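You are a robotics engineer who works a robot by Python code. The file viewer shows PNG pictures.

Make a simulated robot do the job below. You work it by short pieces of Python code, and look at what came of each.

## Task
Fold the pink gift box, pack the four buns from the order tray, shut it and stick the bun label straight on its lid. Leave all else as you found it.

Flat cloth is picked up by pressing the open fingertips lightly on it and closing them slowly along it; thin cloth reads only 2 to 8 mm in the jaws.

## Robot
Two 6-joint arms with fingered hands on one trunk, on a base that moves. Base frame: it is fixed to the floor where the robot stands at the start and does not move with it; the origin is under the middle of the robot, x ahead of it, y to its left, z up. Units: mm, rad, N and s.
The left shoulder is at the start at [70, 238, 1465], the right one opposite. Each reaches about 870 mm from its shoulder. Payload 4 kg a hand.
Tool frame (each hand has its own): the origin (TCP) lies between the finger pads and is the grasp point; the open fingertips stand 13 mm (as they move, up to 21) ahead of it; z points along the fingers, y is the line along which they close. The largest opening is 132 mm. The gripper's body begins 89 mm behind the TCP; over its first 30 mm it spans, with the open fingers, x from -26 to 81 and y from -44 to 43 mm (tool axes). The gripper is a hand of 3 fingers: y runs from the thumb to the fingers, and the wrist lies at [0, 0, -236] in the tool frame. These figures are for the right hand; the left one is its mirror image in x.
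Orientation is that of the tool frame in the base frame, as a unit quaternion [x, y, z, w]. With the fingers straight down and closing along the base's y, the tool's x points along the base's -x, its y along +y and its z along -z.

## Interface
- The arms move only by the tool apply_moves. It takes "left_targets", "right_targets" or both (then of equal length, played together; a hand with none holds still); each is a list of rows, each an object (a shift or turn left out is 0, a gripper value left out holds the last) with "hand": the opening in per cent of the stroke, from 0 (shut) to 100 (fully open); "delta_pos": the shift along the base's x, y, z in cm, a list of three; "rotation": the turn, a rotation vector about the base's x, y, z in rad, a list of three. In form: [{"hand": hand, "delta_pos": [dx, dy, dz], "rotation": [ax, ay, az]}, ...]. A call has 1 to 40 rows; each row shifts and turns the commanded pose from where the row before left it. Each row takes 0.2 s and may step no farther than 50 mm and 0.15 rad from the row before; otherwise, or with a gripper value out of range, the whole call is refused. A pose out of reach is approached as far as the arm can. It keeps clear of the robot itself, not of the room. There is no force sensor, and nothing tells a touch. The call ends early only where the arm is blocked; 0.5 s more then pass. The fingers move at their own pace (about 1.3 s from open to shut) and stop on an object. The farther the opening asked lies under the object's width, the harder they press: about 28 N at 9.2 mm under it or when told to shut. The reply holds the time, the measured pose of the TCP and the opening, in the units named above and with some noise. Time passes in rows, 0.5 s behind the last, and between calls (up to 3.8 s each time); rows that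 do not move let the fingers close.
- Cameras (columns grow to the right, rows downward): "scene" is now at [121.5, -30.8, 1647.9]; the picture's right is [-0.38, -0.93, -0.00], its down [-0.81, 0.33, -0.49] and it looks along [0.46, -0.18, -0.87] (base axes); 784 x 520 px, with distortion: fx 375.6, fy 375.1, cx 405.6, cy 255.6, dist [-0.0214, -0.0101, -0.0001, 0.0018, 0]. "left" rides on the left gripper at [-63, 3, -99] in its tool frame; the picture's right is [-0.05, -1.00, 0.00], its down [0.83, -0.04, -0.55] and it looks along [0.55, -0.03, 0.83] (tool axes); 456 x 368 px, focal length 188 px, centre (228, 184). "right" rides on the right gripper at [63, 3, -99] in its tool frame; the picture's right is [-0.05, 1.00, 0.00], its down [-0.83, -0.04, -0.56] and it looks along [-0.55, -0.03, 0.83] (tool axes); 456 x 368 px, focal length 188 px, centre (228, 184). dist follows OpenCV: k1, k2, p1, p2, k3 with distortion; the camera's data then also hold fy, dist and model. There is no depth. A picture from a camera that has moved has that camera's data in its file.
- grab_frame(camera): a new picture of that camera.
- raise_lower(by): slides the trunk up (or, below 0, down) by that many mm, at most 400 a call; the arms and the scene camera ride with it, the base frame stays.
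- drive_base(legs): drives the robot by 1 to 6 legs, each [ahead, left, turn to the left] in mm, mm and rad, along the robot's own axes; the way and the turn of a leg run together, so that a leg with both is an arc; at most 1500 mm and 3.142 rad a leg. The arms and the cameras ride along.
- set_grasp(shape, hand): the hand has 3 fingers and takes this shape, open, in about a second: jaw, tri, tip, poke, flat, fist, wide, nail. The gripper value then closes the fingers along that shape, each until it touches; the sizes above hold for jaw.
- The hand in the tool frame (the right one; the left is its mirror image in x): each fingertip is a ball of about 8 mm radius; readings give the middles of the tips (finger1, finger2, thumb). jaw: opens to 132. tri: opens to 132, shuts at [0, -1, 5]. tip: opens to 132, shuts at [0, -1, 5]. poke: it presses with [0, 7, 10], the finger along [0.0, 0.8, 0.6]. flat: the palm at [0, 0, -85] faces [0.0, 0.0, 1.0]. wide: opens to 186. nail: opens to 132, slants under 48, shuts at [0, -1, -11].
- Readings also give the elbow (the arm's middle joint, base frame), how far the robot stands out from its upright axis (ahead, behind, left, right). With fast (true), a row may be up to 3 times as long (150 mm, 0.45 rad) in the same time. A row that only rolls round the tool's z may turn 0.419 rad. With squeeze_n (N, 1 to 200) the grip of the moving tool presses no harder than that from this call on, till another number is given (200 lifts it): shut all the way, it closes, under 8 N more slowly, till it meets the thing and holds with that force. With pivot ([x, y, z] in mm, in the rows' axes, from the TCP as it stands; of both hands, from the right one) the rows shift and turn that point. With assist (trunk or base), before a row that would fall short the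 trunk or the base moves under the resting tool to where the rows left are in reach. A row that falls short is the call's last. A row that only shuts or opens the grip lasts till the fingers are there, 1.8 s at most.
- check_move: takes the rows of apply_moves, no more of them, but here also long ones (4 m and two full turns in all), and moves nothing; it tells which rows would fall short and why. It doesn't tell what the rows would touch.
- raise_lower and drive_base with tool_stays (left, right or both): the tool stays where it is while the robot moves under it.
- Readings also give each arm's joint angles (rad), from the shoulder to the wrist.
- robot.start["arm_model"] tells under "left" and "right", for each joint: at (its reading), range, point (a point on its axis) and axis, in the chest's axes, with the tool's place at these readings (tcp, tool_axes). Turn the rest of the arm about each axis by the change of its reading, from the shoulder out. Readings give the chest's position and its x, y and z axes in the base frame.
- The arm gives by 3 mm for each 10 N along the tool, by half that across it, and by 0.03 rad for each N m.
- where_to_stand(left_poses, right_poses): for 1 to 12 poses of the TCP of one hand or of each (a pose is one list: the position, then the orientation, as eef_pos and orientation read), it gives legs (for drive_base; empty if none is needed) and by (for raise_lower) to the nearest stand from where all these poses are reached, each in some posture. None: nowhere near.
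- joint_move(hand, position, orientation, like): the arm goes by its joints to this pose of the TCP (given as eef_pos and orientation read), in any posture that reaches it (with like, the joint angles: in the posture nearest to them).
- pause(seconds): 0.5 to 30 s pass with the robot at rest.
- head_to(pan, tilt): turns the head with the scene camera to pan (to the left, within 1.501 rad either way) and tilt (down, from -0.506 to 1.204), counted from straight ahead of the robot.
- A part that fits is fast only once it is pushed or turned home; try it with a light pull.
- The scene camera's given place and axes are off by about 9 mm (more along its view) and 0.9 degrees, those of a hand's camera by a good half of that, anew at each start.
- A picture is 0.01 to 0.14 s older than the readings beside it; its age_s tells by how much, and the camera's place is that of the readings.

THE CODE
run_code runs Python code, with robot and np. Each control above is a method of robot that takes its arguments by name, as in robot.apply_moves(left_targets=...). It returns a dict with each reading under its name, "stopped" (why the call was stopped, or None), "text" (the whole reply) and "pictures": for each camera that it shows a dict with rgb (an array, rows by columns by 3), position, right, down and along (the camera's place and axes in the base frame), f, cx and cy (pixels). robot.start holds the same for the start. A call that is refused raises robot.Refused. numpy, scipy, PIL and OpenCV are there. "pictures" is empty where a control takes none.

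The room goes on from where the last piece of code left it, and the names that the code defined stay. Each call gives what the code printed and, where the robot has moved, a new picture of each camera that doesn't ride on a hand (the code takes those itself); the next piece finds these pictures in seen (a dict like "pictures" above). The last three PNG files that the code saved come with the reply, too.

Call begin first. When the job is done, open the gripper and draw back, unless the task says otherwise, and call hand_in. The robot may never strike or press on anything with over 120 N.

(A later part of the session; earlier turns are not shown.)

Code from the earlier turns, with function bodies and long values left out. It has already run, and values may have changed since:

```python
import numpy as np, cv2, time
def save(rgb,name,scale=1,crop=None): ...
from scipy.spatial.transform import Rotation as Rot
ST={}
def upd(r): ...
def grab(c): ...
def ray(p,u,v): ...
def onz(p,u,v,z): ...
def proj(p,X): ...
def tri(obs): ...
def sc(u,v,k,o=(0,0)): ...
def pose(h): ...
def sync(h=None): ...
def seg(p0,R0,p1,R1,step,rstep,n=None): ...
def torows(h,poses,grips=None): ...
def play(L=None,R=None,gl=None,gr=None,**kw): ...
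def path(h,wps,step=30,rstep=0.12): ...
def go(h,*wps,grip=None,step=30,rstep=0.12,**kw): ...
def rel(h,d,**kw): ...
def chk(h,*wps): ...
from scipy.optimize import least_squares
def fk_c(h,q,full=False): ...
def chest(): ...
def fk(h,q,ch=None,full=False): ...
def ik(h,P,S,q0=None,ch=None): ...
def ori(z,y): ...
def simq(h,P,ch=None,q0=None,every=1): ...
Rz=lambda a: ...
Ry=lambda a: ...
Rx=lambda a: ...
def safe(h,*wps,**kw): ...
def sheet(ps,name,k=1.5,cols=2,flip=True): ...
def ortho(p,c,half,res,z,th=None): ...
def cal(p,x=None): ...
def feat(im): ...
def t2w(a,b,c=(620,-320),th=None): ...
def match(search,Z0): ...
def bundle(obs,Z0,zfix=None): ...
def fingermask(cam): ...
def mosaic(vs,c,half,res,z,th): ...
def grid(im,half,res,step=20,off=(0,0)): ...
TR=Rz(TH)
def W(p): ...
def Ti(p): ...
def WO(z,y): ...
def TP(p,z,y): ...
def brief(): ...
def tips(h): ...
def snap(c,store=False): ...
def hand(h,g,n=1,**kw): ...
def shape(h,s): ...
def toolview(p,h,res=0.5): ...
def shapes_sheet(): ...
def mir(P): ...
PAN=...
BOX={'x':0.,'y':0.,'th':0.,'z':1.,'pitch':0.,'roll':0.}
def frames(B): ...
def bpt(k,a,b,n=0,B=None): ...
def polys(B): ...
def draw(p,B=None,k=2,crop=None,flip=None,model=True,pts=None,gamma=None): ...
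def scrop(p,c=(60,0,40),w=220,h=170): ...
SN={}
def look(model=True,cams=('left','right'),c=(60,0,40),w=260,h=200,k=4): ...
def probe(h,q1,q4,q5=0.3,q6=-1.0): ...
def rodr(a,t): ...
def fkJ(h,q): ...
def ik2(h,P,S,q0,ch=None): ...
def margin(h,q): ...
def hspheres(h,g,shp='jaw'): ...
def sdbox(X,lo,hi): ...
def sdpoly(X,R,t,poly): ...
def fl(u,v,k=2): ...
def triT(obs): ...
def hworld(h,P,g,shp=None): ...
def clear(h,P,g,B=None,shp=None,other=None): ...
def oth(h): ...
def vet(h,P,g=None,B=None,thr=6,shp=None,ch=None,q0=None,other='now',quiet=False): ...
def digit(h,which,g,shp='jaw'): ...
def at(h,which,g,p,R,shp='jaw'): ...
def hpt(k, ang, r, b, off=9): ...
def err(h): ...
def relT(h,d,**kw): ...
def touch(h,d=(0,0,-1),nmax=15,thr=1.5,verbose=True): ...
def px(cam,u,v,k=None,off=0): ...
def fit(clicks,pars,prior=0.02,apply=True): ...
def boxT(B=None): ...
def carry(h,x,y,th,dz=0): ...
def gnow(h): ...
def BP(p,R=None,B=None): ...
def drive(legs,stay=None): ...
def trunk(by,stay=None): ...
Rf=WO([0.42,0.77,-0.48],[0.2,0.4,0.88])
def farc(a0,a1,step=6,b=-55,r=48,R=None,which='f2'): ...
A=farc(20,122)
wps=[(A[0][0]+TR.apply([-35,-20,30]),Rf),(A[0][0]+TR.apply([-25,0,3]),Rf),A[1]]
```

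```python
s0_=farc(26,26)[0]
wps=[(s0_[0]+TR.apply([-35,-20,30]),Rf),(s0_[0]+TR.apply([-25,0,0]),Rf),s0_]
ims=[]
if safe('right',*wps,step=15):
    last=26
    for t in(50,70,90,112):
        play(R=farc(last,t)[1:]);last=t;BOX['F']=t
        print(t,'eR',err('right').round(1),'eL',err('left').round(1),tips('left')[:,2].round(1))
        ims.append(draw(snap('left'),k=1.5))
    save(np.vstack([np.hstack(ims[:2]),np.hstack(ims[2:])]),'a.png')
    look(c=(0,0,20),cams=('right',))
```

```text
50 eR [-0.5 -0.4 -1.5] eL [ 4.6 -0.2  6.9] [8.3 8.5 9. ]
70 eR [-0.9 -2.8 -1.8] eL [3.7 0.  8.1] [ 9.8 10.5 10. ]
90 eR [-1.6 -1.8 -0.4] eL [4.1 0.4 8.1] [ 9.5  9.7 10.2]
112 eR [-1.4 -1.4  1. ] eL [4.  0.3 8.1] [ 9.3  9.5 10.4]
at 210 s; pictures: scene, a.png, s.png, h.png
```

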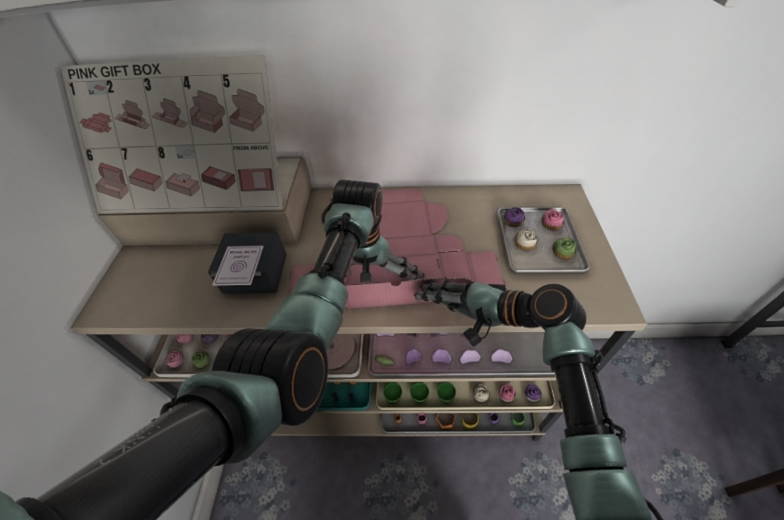

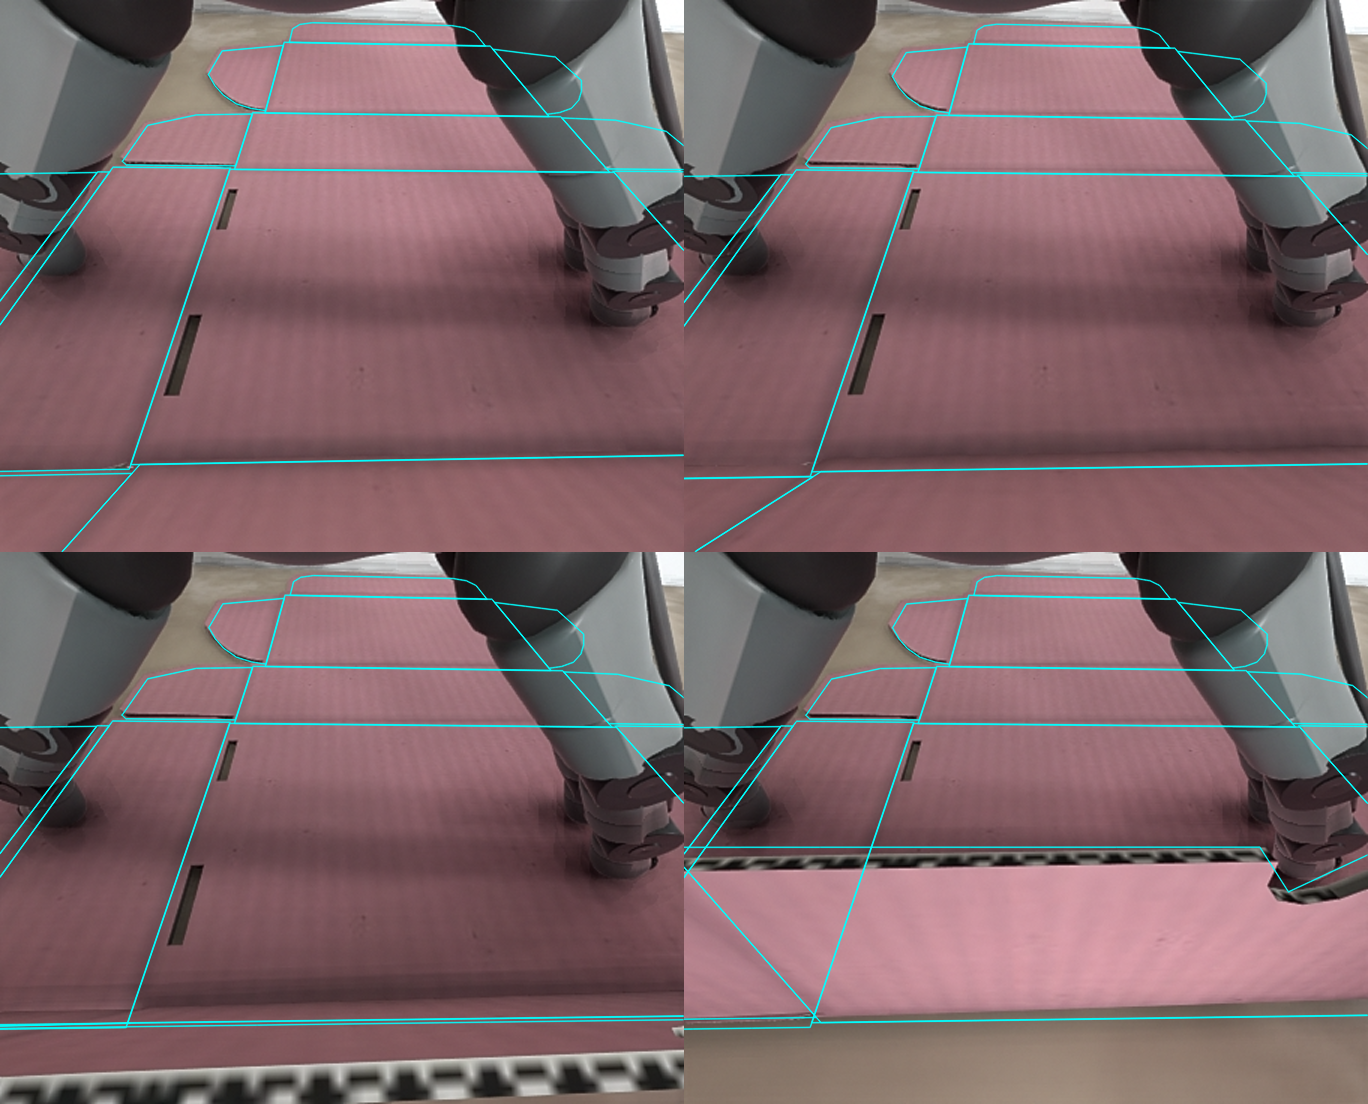

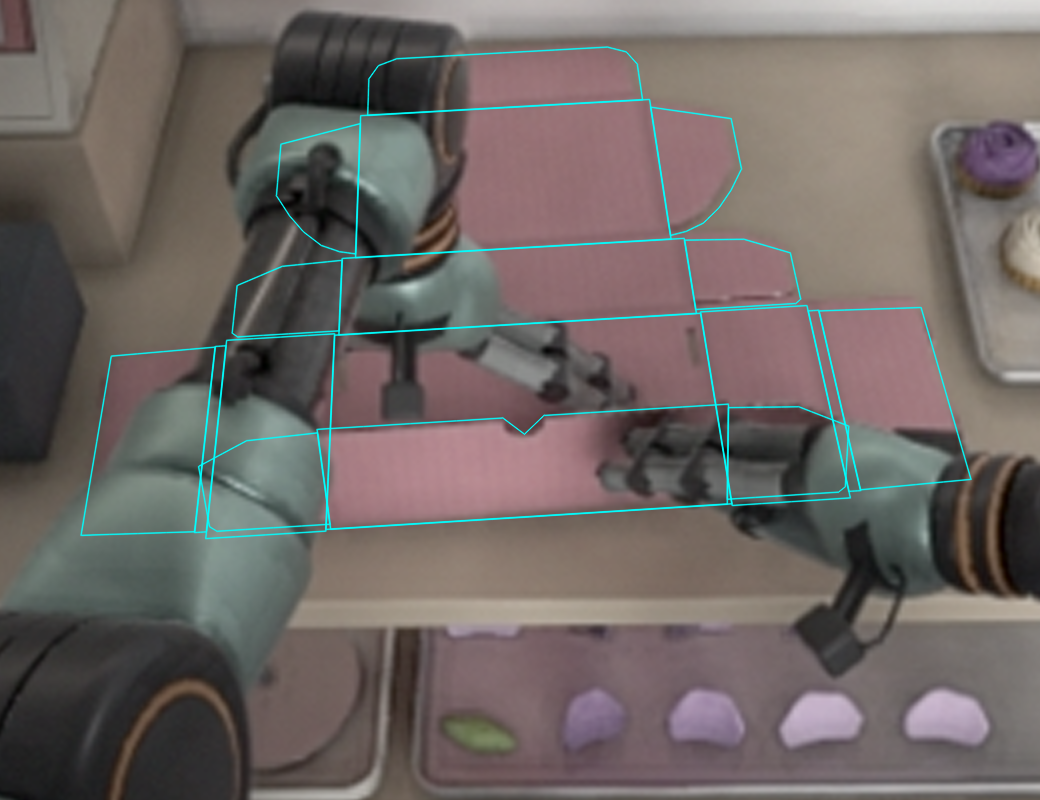

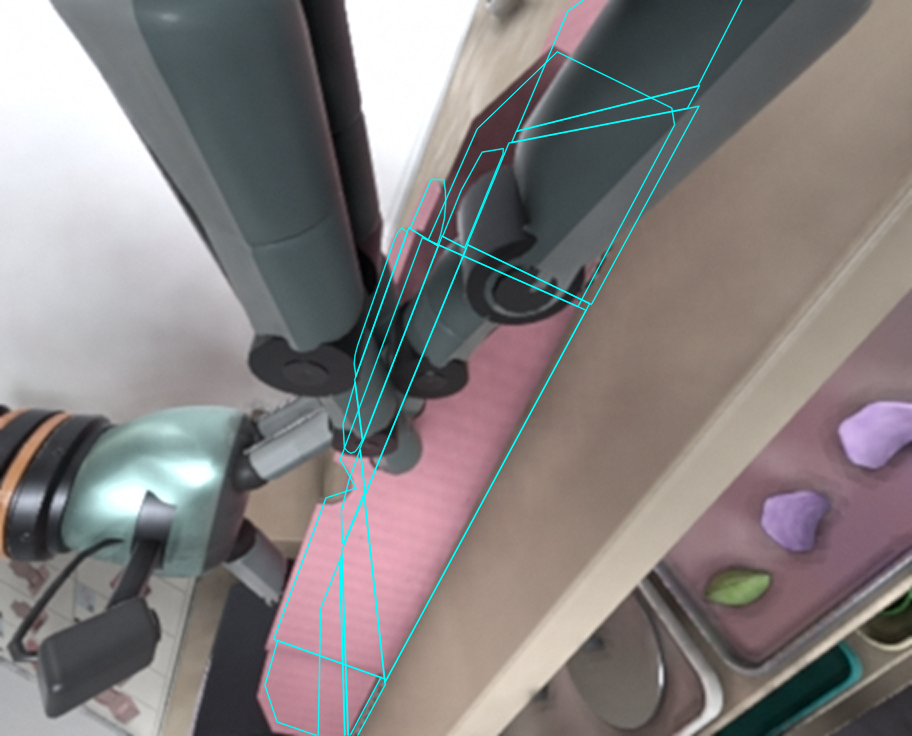

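```python
play(R=farc(112,60)[1:]);BOX['F']=85
look(c=(0,0,20))
```

```text
at 212 s; pictures: scene, s.png, h.png
```

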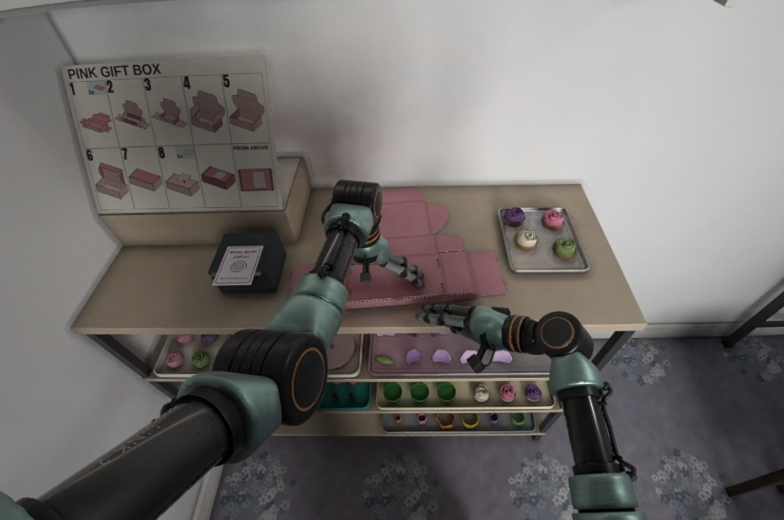

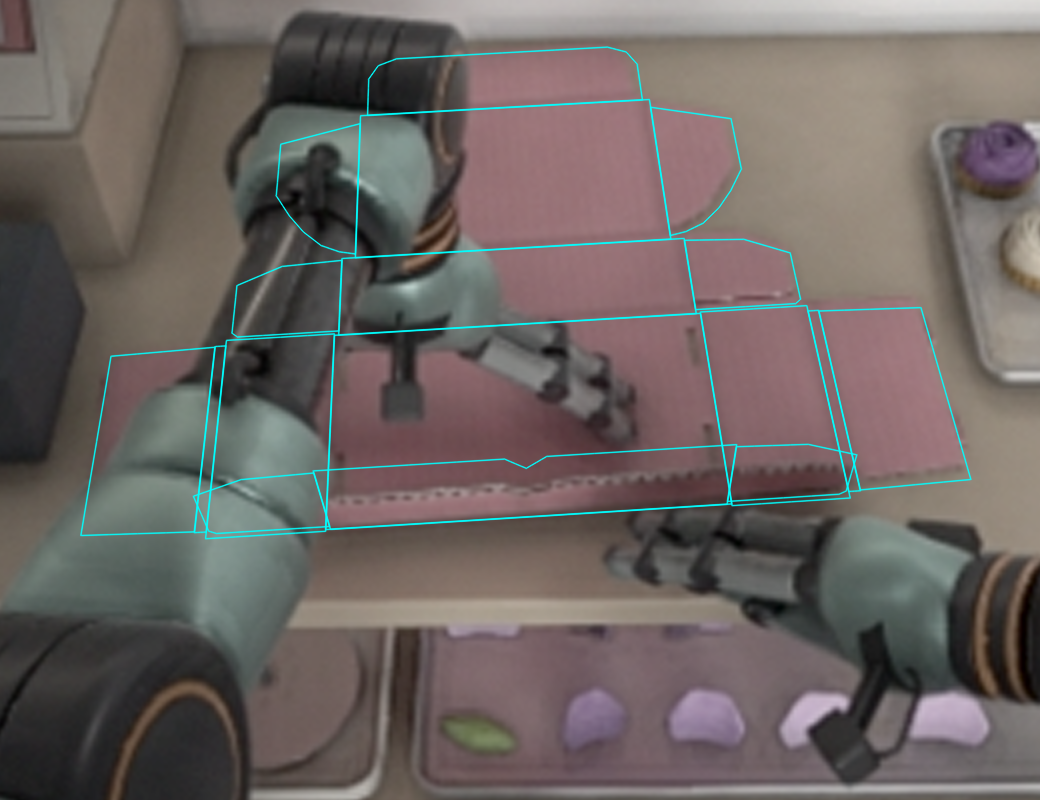

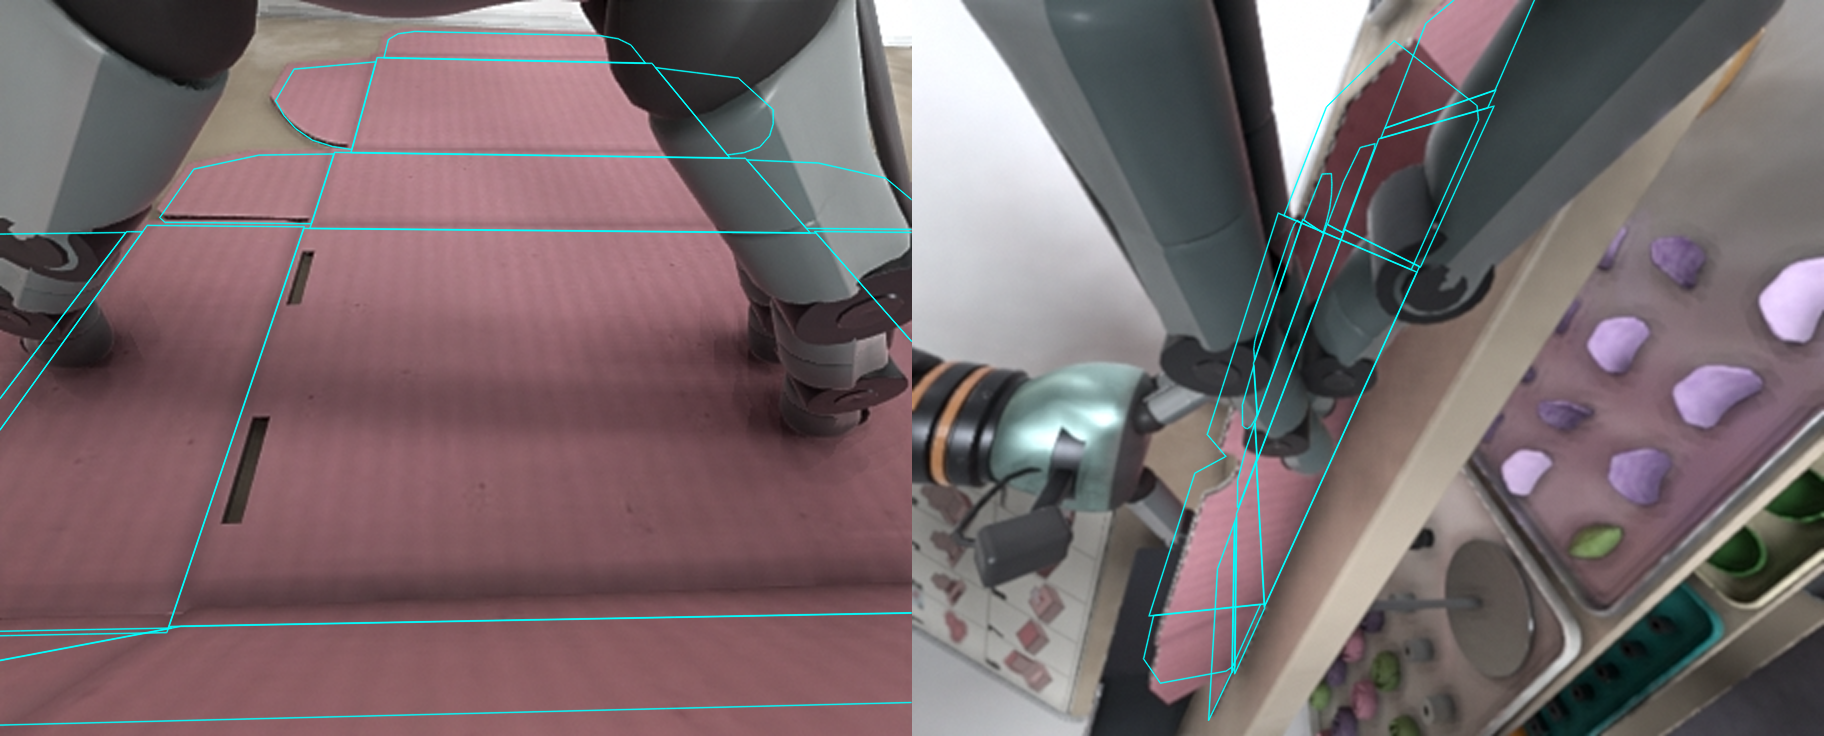

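```python
fit([('left','base',33.5,96.8,300,278),('left','base',-33.5,96.8,246,470),('scene','base',33.5,-96.8,693,345),('scene','base',-33.5,-96.8,709,443),('scene','iR',58.5,-226.5,920,299),('scene','F',-113,0,527,492),('scene','F',-123,-100,735,471),('right','eFR',-106,-160.3,1415,40),('right','F',-123,100,1170,615)],['x','y','th','F'])
save(draw(SN['right']),'h.png')
```

```text
{'x': 8.4, 'y': 0.1, 'th': 3.6, 'F': 75.7} res [ 2.6  2.9  2.2  2.4  1.6  3.2  3.1  6.1 12.4]
at 212 s; pictures: h.png
```

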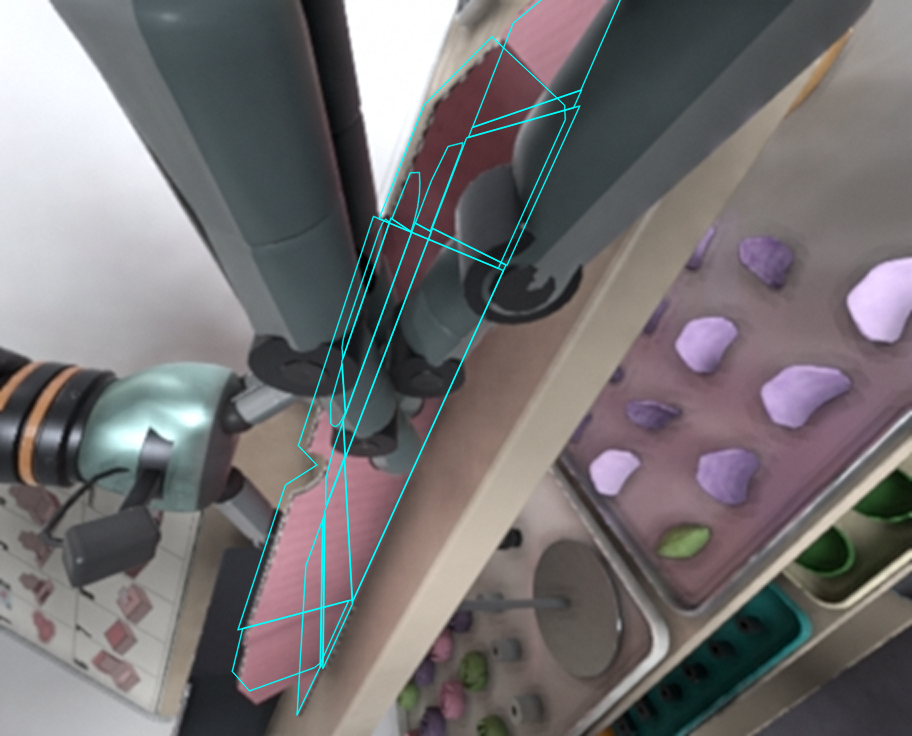

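```python
BOX.update(x=7.5,y=0.2,th=4.1,F=69)
relT('right',[-25,-10,15])
relT('left',[0,0,30])
drive([[28,0,0]],stay='both')
Rh=WO([0,-0.012,-1],[0,-1,0])
wps=[BP([30,54,15],Rh),BP([30,52,-3],Rh)]
vet('left',path('left',wps),100)
oL=hworld('left',wps[-1],100)
for R_ in (Rf,WO([0.35,0.7,-0.62],[0.6,0.3,0.7]),WO([0.35,0.7,-0.62],[0.1,0.6,0.8])):
    A=farc(60,145,R=R_)
    vet('right',A,0,B=[dict(BOX,F=t) for t in np.linspace(60,145,len(A))],thr=12,other=oL)
    print([min((v[0],k,v[1]) for k,v in clear('right',a,0,dict(BOX,F=t)).items() if k in('F','eFR')) for a,t in list(zip(A,np.linspace(60,145,len(A))))[::5]])
print({k:v for k,v in clear('left',wps[-1],100,dict(BOX,F=145)).items() if v[0]<20})
```

```text
chest [-594.  -34.  455.] [-80.0, -297.5, -0.089]
left n 3 ikerr 0.1 margin [1.92 0.03 0.27 2.67 0.35 1.65] dq 0.16 qend [ 0.88 -0.26  0.62 -0.16 -1.51 -1.29] {'table': (2.9, 'f1T', 2), 'base': (0.9, 'f1T', 2), 'sL': (1.3, 'thT', 2), 'pL': (4.5, 'thT', 2)}
right n 16 ikerr 0.0 margin [1.07 0.13 0.76 1.9  0.8  1.74] dq 0.02 qend [ 0.13 -0.03  1.52  0.96 -1.17 -1.26] {'F': (-0.2, 'f2D', 0)}
[(-0.16672160550931636, 'F', 'f2D'), (6.572520305780927e-14, 'F', 'f2T'), (1.9539925233402755e-14, 'F', 'f2T'), (1.7763568394002505e-14, 'F', 'f2T')]
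right n 16 ikerr 0.0 margin [1.11 0.06 0.66 2.15 0.6  2.32] dq 0.02 qend [ 0.16 -0.09  1.61  0.71 -1.35 -0.69] {'F': (-2.3, 'f2D', 0)}
[(-2.2814165532038633, 'F', 'f2D'), (6.572520305780927e-14, 'F', 'f2T'), (1.9539925233402755e-14, 'F', 'f2T'), (1.7763568394002505e-14, 'F', 'f2T')]
right n 16 ikerr 0.1 margin [1.14 0.09 0.71 2.12 0.62 1.69] dq 0.02 qend [ 0.19 -0.06  1.55  0.75 -1.32 -1.31] {'F': (-1.3, 'f2D', 0)}
[(-1.3081731380733768, 'F', 'f2D'), (6.217248937900877e-14, 'F', 'f2T'), (6.927791673660977e-14, 'F', 'f2T'), (1.1013412404281553e-13, 'F', 'f2T')]
{'table': (2.931396975525333, 'f1T'), 'base': (0.9313969755253328, 'f1T'), 'B': (15.137784610139175, 'f2T'), 'sL': (1.27497223899684, 'thT'), 'pL': (4.542207601877891, 'thT'), 'iL': (9.034624085417562, 'thT')}
at 217 s; pictures: scene
```

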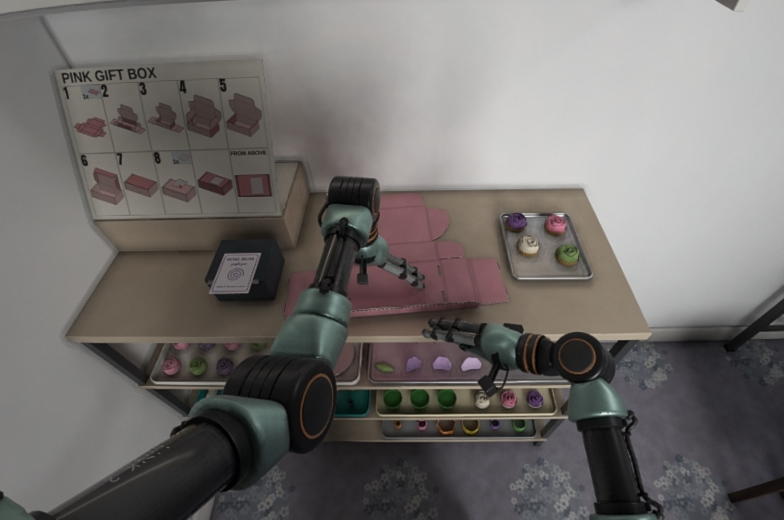

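```python
def press(h,P,depth=7):
    ok=safe(h,(P[0]+[0,0,15],P[1]),(P[0]+[0,0,2],P[1]))
    if ok: ok=go(h,(P[0]-[0,0,depth],P[1]),step=3)
    print('press',err(h).round(1),tips(h).round(1).tolist());return ok
press('left',BP([22,52,-4],Rh),8)
def front_fold(t1,t0=55):
    A=farc(t0,t1)
    if safe('right',(A[0][0]+TR.apply([-8,0,0]),Rf),A[0]):
        play(R=A[1:]+[A[-1]]*4);BOX['F']=t1;print('eR',err('right').round(1),'eL',err('left').round(1))
        a=draw(snap('left'));play(R=farc(t1,60)[1:]);BOX['F']=88
        look(c=(0,0,20),cams=('left',));save(np.hstack([a,draw(SN['left'])]),'h.png')
front_fold(133)
```

```text
press [ 0.3 -2.2  5.4] [[21.8, -52.0, 8.4], [44.6, -48.6, 7.0], [18.6, 154.4, 8.7]]
eR [-3.  -0.5  0.8] eL [ 3.2 -2.   7.4]
at 227 s; pictures: scene, s.png, h.png
```

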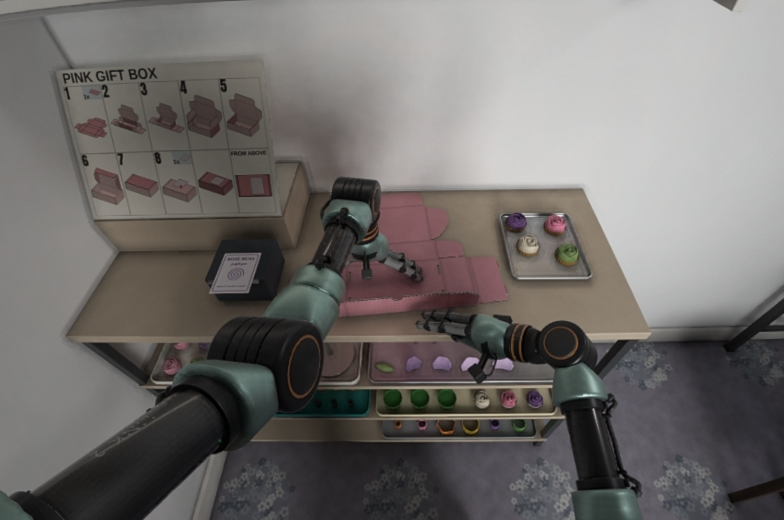

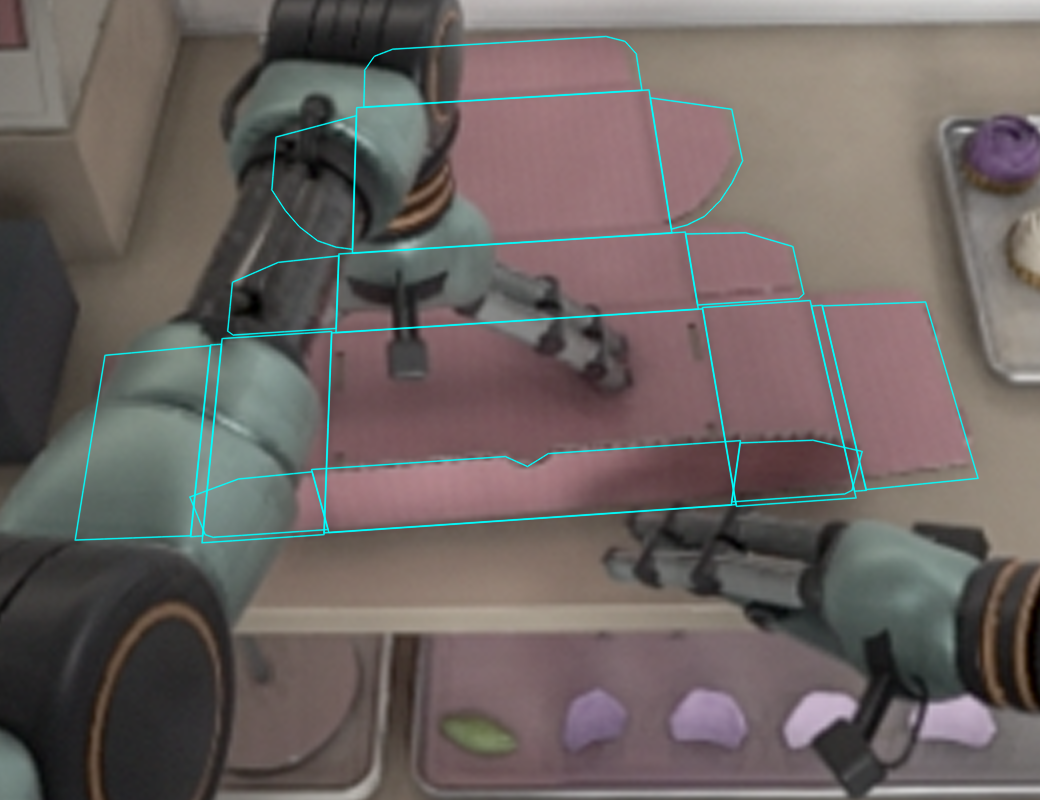

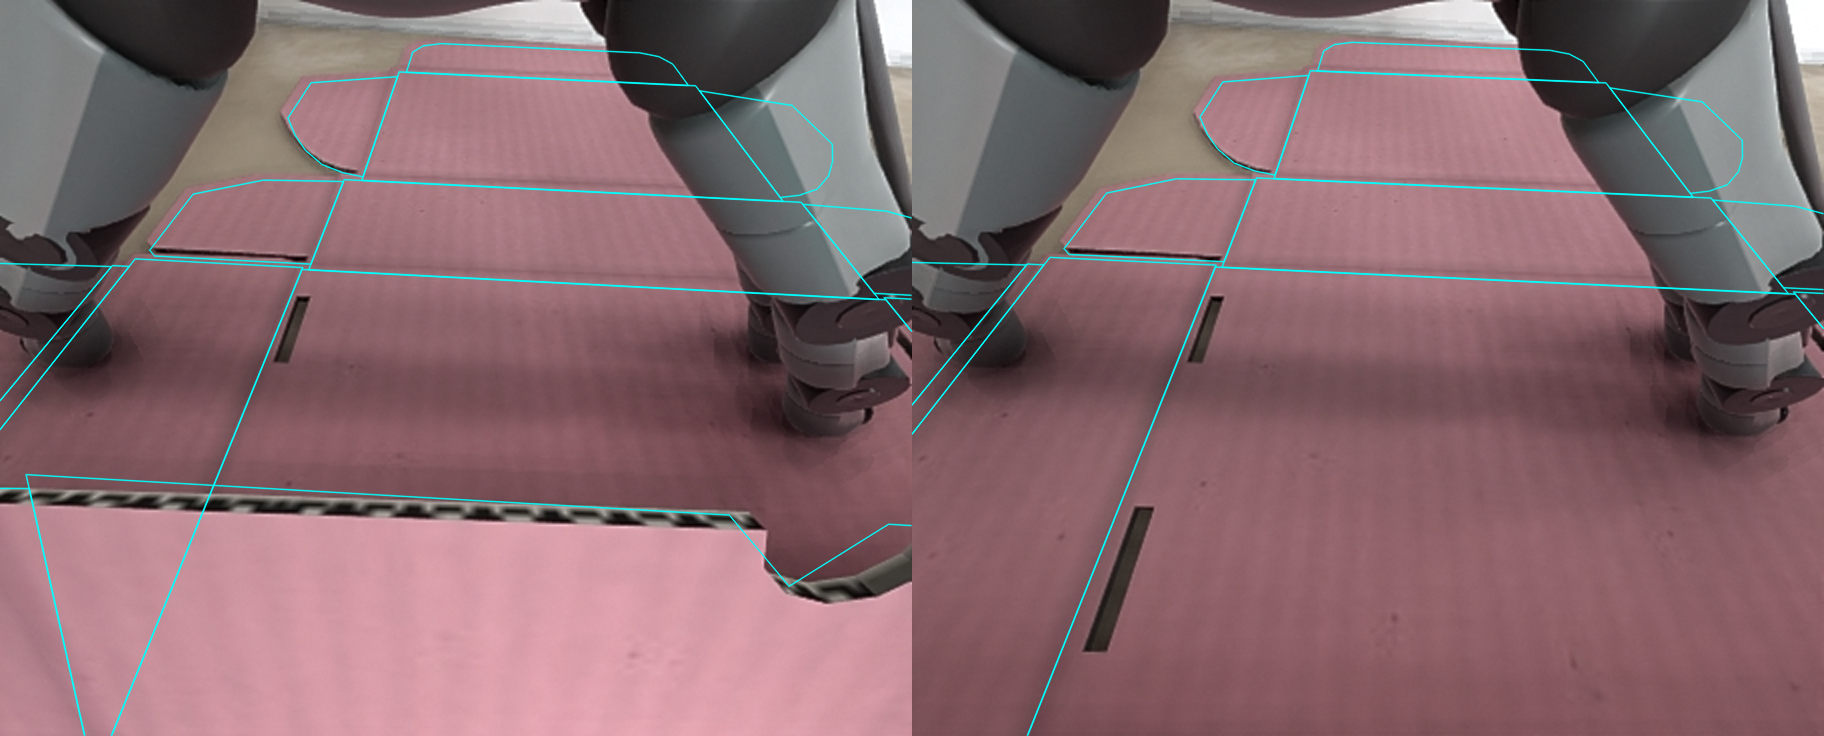

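```python
relT('right',[-30,-20,40])
relT('left',[0,10,50])
shape('right','wide');shape('right','jaw');shape('left','jaw')
VL=TP([-20,150,120],[-0.1,-0.55,-0.82],[0,-1,0]);VR=TP([-30,-170,120],[-0.05,0.5,-0.82],[0,1,0])
safe('left',TP([20,100,110],[0,-0.2,-1],[0,-1,0]),VL)
safe('right',TP([-110,-150,130],[0.25,0.65,-0.7],[0.15,0.7,0.6]),VR)
upd(robot.pause(seconds=0.5));brief();print(ST['right_fingertips']);look(model=False,c=(0,0,20))
```

```text
l [-18.7 150.9 119.8] z [-0.1  -0.55 -0.83] y [ 0.07 -0.83  0.55] w 132.0 err [ 1.3  0.9 -0.2] 0.005 j [ 0.69  0.16  1.25  0.78 -2.   -1.33]
r [ -26.8 -169.6  121.7] z [-0.05  0.52 -0.85] y [0.03 0.85 0.52] w 131.9 err [3.2 0.4 1.7] 0.002 j [ 0.62  0.07  1.41  0.67 -2.01 -1.29]
[[12.1, 72.3, 4.7], [-12.1, 73.8, 4.7], [-0.3, -74.5, 3.0]]
at 236 s; pictures: scene, s.png, h.png
```

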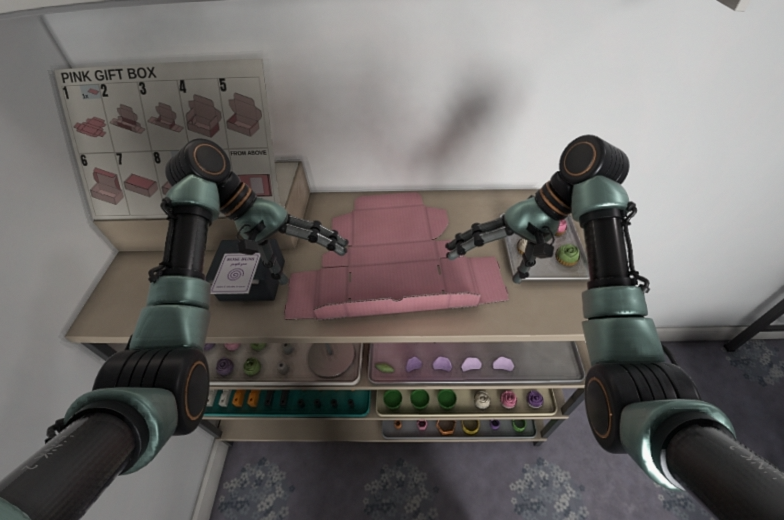

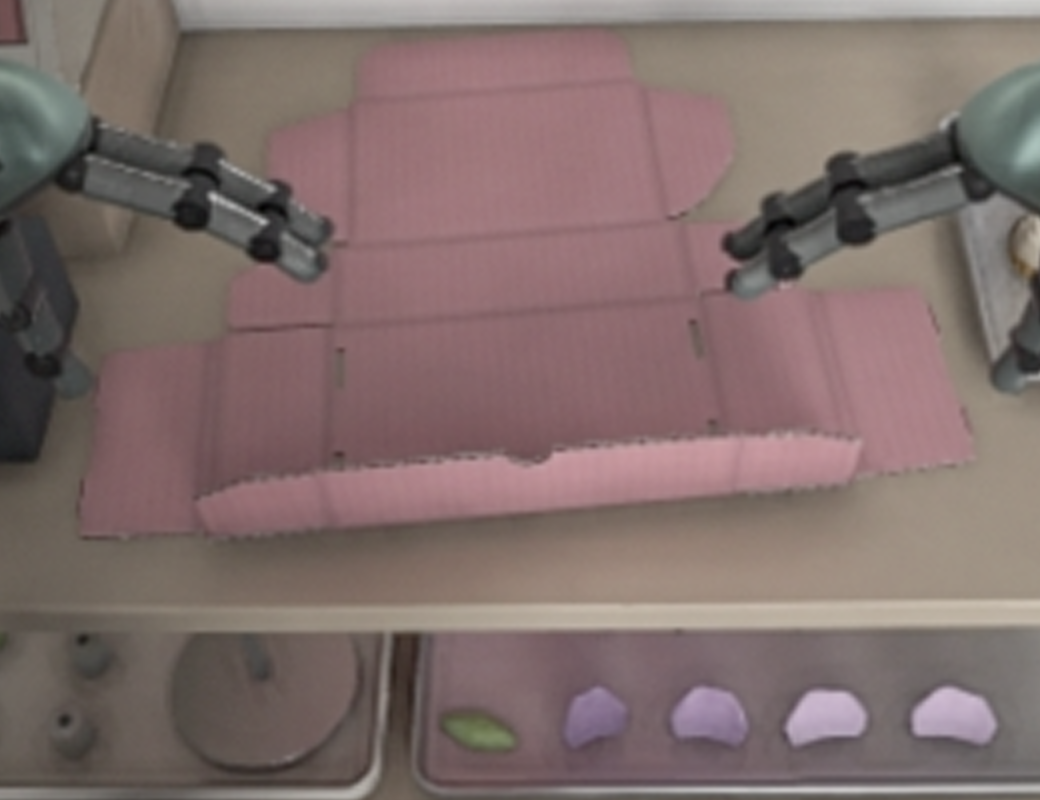

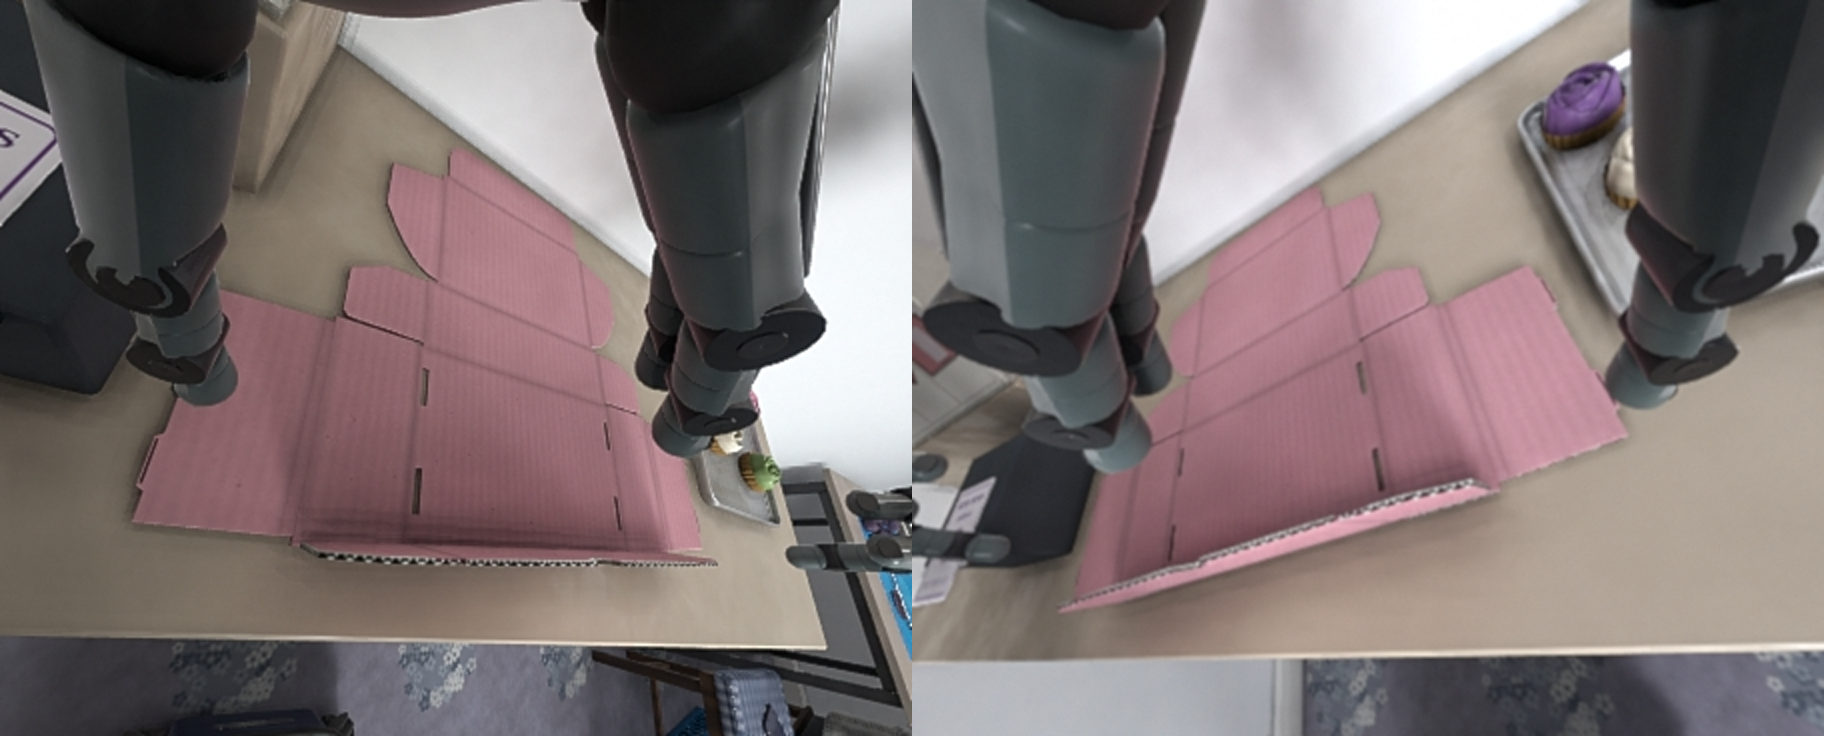

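```python
def show(cams=('left','right')):
    save(np.hstack([draw(SN[c]) for c in cams]),'h.png')
fit([('left','base',33.5,96.8,425,387),('left','base',-33.5,96.8,417,490),('left','base',33.5,-96.8,607,436),('left','base',-33.5,-96.8,618,513),('left','wL',224,142,394,163),('left','iL',-58.5,226.5,133,522),
('right','base',33.5,-96.8,1361,378),('right','base',-33.5,-96.8,1378,469),('right','base',33.5,96.8,1181,461),('right','base',-33.5,96.8,1173,541),('right','wR',224,-142,1372,194),('right','iR',58.5,-226.5,1528,266),('right','iR',-58.5,-226.5,1627,436),
('left','eFL',-119,135,318,556),('left','eFR',-106,-160.3,716,563),('right','eFR',-106,-160.3,1474,482),('right','eFL',-106,160.3,1060,607),('scene','F',-113,0,530,462)],['x','y','th','F','z'])
show()
```

```text
{'x': 12.0, 'y': 3.8, 'th': 4.9, 'F': 82.1, 'z': -2.3} res [ 4.9  5.7  4.   4.6  3.5  8.5  1.2  0.4  1.7  1.2  0.7  1.9  2.9 27.9  3.4  4.   1.2  2.4]
at 236 s; pictures: h.png
```

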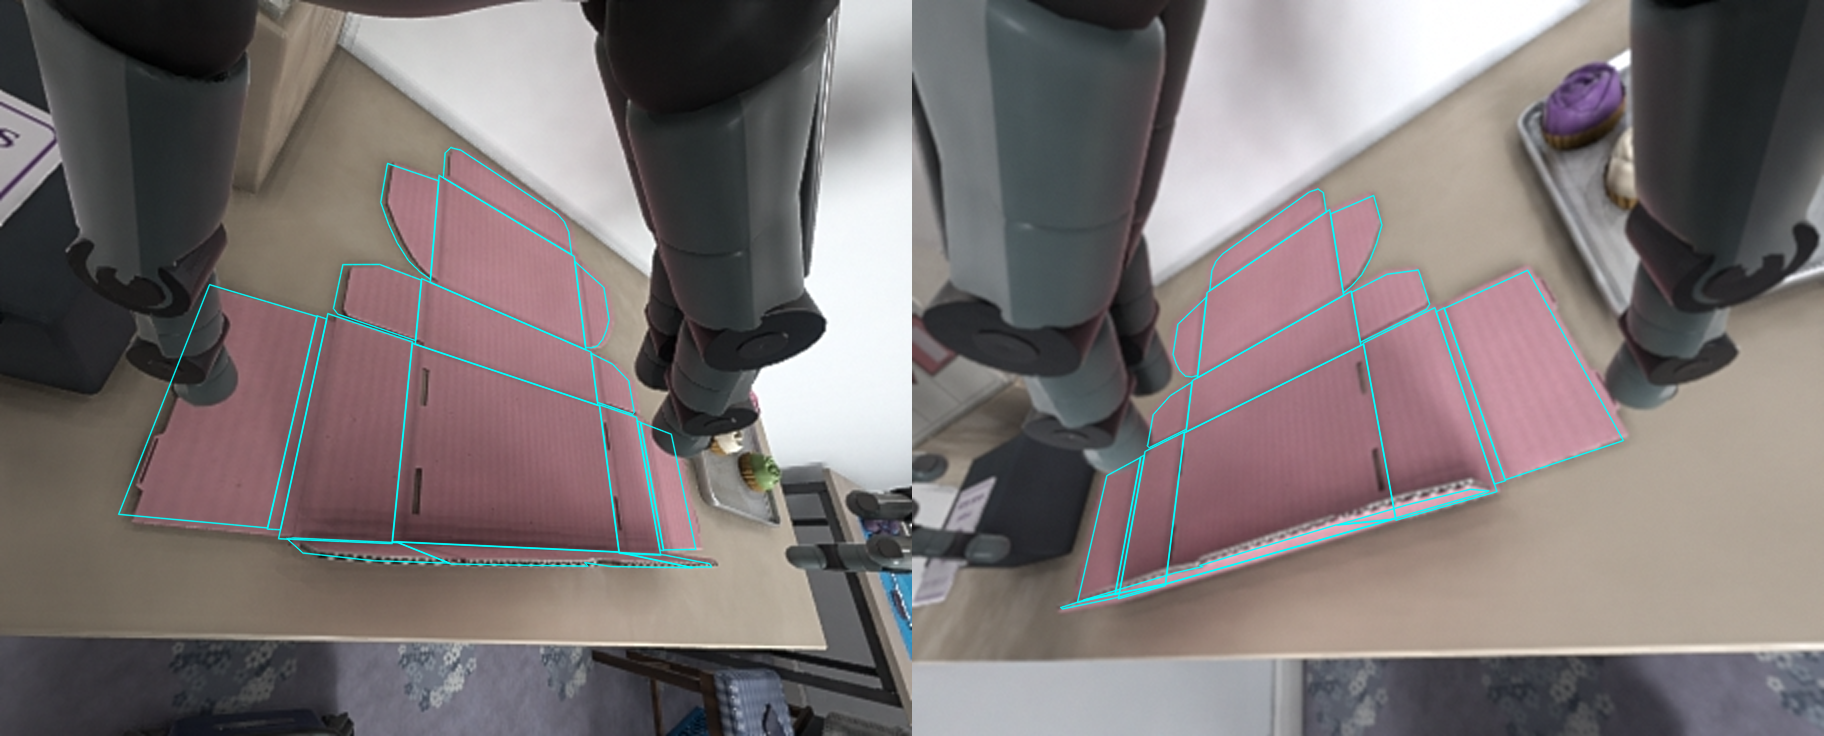

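```python
def fit(clicks,pars,prior=0.02,apply=True):
    x0=np.array([BOX[k] for k in pars],float)
    def f(x):
        B=dict(BOX,**dict(zip(pars,x)));r=[];F=frames(B)
        for cam,pan,a,b,u,v in clicks:
            r.append(proj(SN[cam],W(F[pan][0]@[a,b,0]+F[pan][1]))[0]-px(cam,u,v))
        return np.r_[np.concatenate(r),(x-x0)*prior]
    s=least_squares(f,x0);s=least_squares(f,s.x,loss='cauchy',f_scale=1.5);r=f(s.x)[:2*len(clicks)].reshape(-1,2)
    print({k:round(float(v),1) for k,v in zip(pars,s.x)},'res',np.linalg.norm(r,axis=1).round(1))
    if apply: BOX.update(dict(zip(pars,map(float,s.x))))
fit([('left','base',33.5,96.8,425,387),('left','base',-33.5,96.8,417,490),('left','base',33.5,-96.8,607,436),('left','base',-33.5,-96.8,618,513),('left','wL',224,142,394,163),('left','iL',-58.5,226.5,133,522),
('right','base',33.5,-96.8,1361,378),('right','base',-33.5,-96.8,1378,469),('right','base',33.5,96.8,1181,461),('right','base',-33.5,96.8,1173,541),('right','wR',224,-142,1372,194),('right','iR',58.5,-226.5,1528,266),('right','iR',-58.5,-226.5,1627,436),
('left','eFL',-106,160.3,318,556),('left','eFR',-106,-160.3,716,563),('right','eFR',-106,-160.3,1474,482),('right','eFL',-106,160.3,1060,607),('scene','F',-113,0,530,462)],['x','y','th','F','z'])
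show()
```

```text
{'x': 10.5, 'y': -0.1, 'th': 5.2, 'F': 84.9, 'z': 2.6} res [0.9 0.8 0.4 0.5 1.1 3.5 1.2 0.8 0.5 0.4 2.  2.3 3.2 1.2 1.1 0.3 1.9 0.5]
at 236 s; pictures: h.png
```

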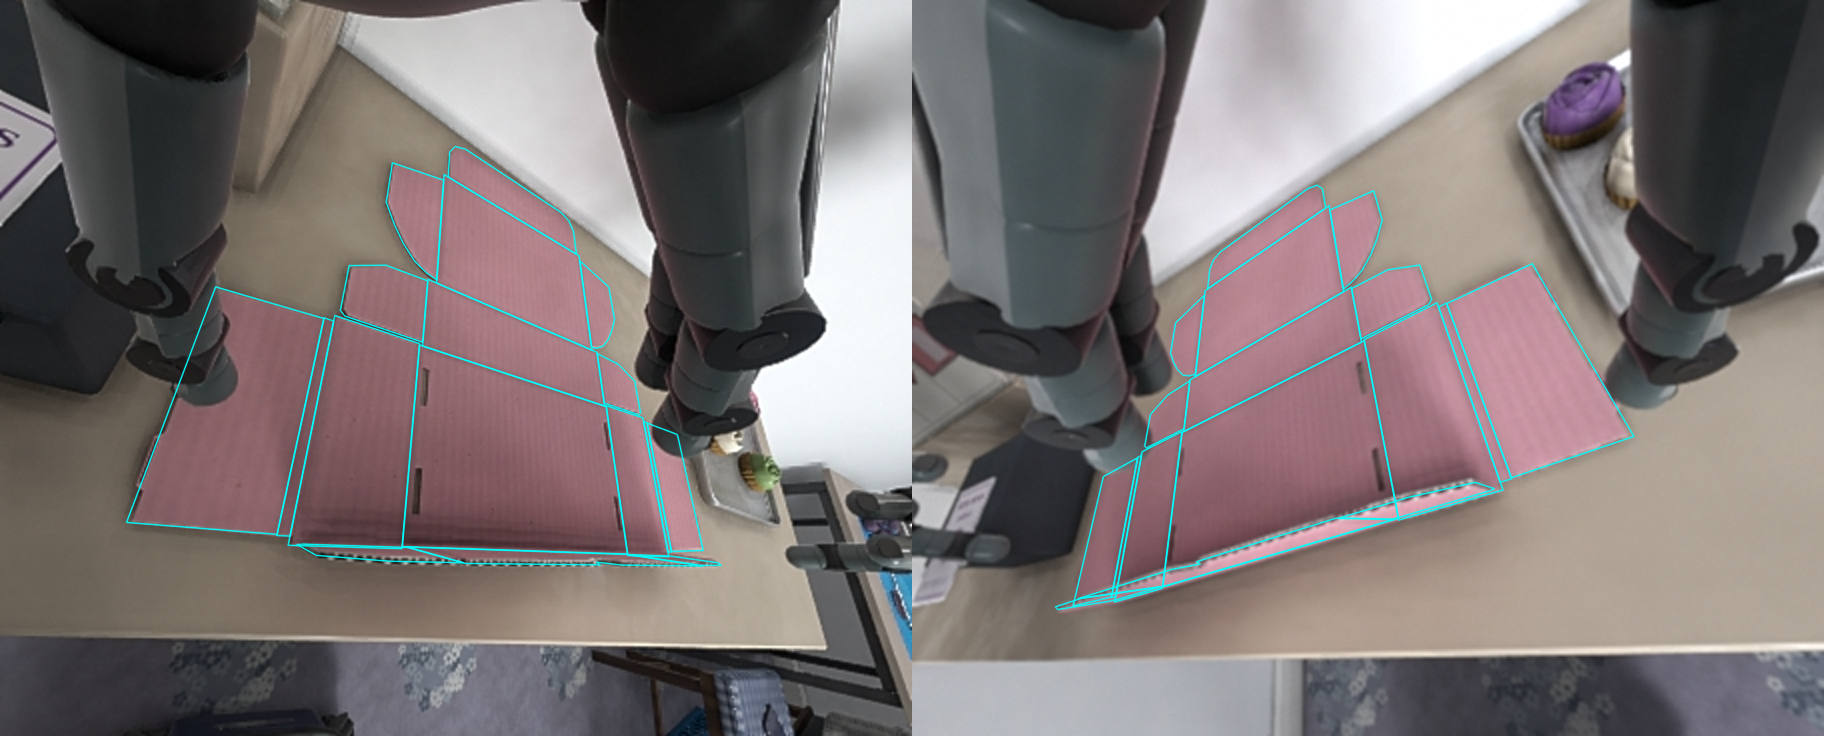

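```python
for s_ in 'LR':
    par,p,ax,P=PAN['i'+s_];PAN['i'+s_]=(par,p,ax,[(a,b if abs(b)<200 else np.sign(b)*224.8) for a,b in P])
BOX['z']=1.2
def chest_at(a,b,z=None,th=0):
    c,C=chest();return (W([a,b,Ti(c)[2] if z is None else z]),TR*Rz(th))
ch=chest_at(-560,-55)
Rp=WO([0.08,-0.5,-0.86],[1,0,0])
def pinchF(h,b,r,R,B=None):
    B=B or BOX;c,Rb=boxT(B);Rr=Rb*R
    return (W(bpt('F',-64-r,b,0,B))-Rr.apply([0,0,4.5]),Rr)
P1=pinchF('left',28,42,Rp)
B2=dict(BOX,x=-25,y=0,th=0)
P2=pinchF('left',28,42,Rp,B2)
vet('left',[P1,P2,(P2[0]+[0,0,110],P2[1])],20,ch=ch,q0=[.5,0,0,1.3,.5,-1.7,0.2],other=None)
Rw=WO([0.3,0.66,-0.69],[0.2,0.65,0.73])
q0=[.5,0,0,1.3,.5,-1.7,-1.2]
vet('right',[at('right','th',25,BP([150,b,11],B=B2),Rw) for b in(-160,-130,-95)],25,B=dict(B2,z=60,pitch=8),ch=ch,q0=q0,other=None,thr=15)
Rfl=WO([0.25,-0.55,-0.8],[0.33,-0.73,0.6])
H=at('left','ff',0,BP([22,-55,9.5],B=B2),Rfl,'flat')
vet('left',[H],0,B=dict(B2,B=85,lid=15),shp='flat',ch=ch,q0=q0,other=None,thr=25)
oL=hworld('left',H,0,'flat')
def larc(ts,B0,b=-92,s=150):
    P=[];Bs=[]
    for t in ts:
        B=dict(B0,B=t,lid=min(t/42,1)*13);c,Rb=boxT(B)
        R=Rb*Rot.from_rotvec(TR.apply([0,-1,0])*np.radians(t)*0.45)*Rw
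        p=bpt('lid',s,b,-9,B);p[2]=max(p[2],11)
        P.append(at('right','th',25,p,R));Bs.append(B)
    return P,Bs
P,Bs=larc(np.arange(15,90,5),B2)
vet('right',P,25,B=Bs,ch=ch,q0=q0,other=oL,thr=10)
for p,B in list(zip(P,Bs))[::3]: print(B['B'],{k:(round(v[0]),v[1]) for k,v in clear('right',p,25,B).items() if v[0]<6})
```

```text
left n 3 ikerr 0.0 margin [ 1.32  0.02  0.52  2.43 -0.16  2.66] dq 0.3 qend [ 0.33 -0.17  1.99  0.44 -2.17  0.35] {'F': (-9.1, 'f1D', 1)}
right n 3 ikerr 0.1 margin [1.89 0.19 0.4  2.07 0.77 1.6 ] dq 0.06 qend [ 0.75 -0.09  0.75  0.7  -1.17 -1.35] {'table': (3.0, 'thT', 0), 'wR': (-2.4, 'f1T', 1), 'lid': (-2.4, 'f1T', 2), 'eBR': (3.8, 'thP', 2)}
left n 1 ikerr 0.0 margin [ 1.4  -0.05  0.99  2.51  0.53  1.9 ] dq 0 qend [ 0.24 -0.23  1.53  0.35 -1.48 -1.1 ] {'table': (1.5, 'f1T', 0), 'base': (-0.7, 'f1T', 0), 'F': (14.4, 'cam', 0), 'B': (22.7, 'f2T', 0)}
right n 15 ikerr 0.1 margin [ 1.26 -0.03  0.58  2.11  0.86  1.27] dq 0.08 qend [ 0.1  -0.18  1.7   0.75 -0.99 -1.73] {'table': (9.1, 'thT', 0), 'eBR': (7.6, 'thM', 0), 'lid': (-8.7, 'f2D', 13), 'wR': (-9.8, 'thM', 1)}
15 {'lid': (-1, 'thD'), 'wR': (-10, 'thM')}
30 {'lid': (-1, 'thD'), 'wR': (-9, 'thM')}
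45 {'lid': (-3, 'f2T'), 'wR': (-8, 'thD')}
60 {'lid': (-9, 'f2T'), 'wR': (-8, 'thD')}
75 {'lid': (-8, 'f2D'), 'wR': (-9, 'thD')}
at 236 s; pictures: none, as the robot has not moved
```

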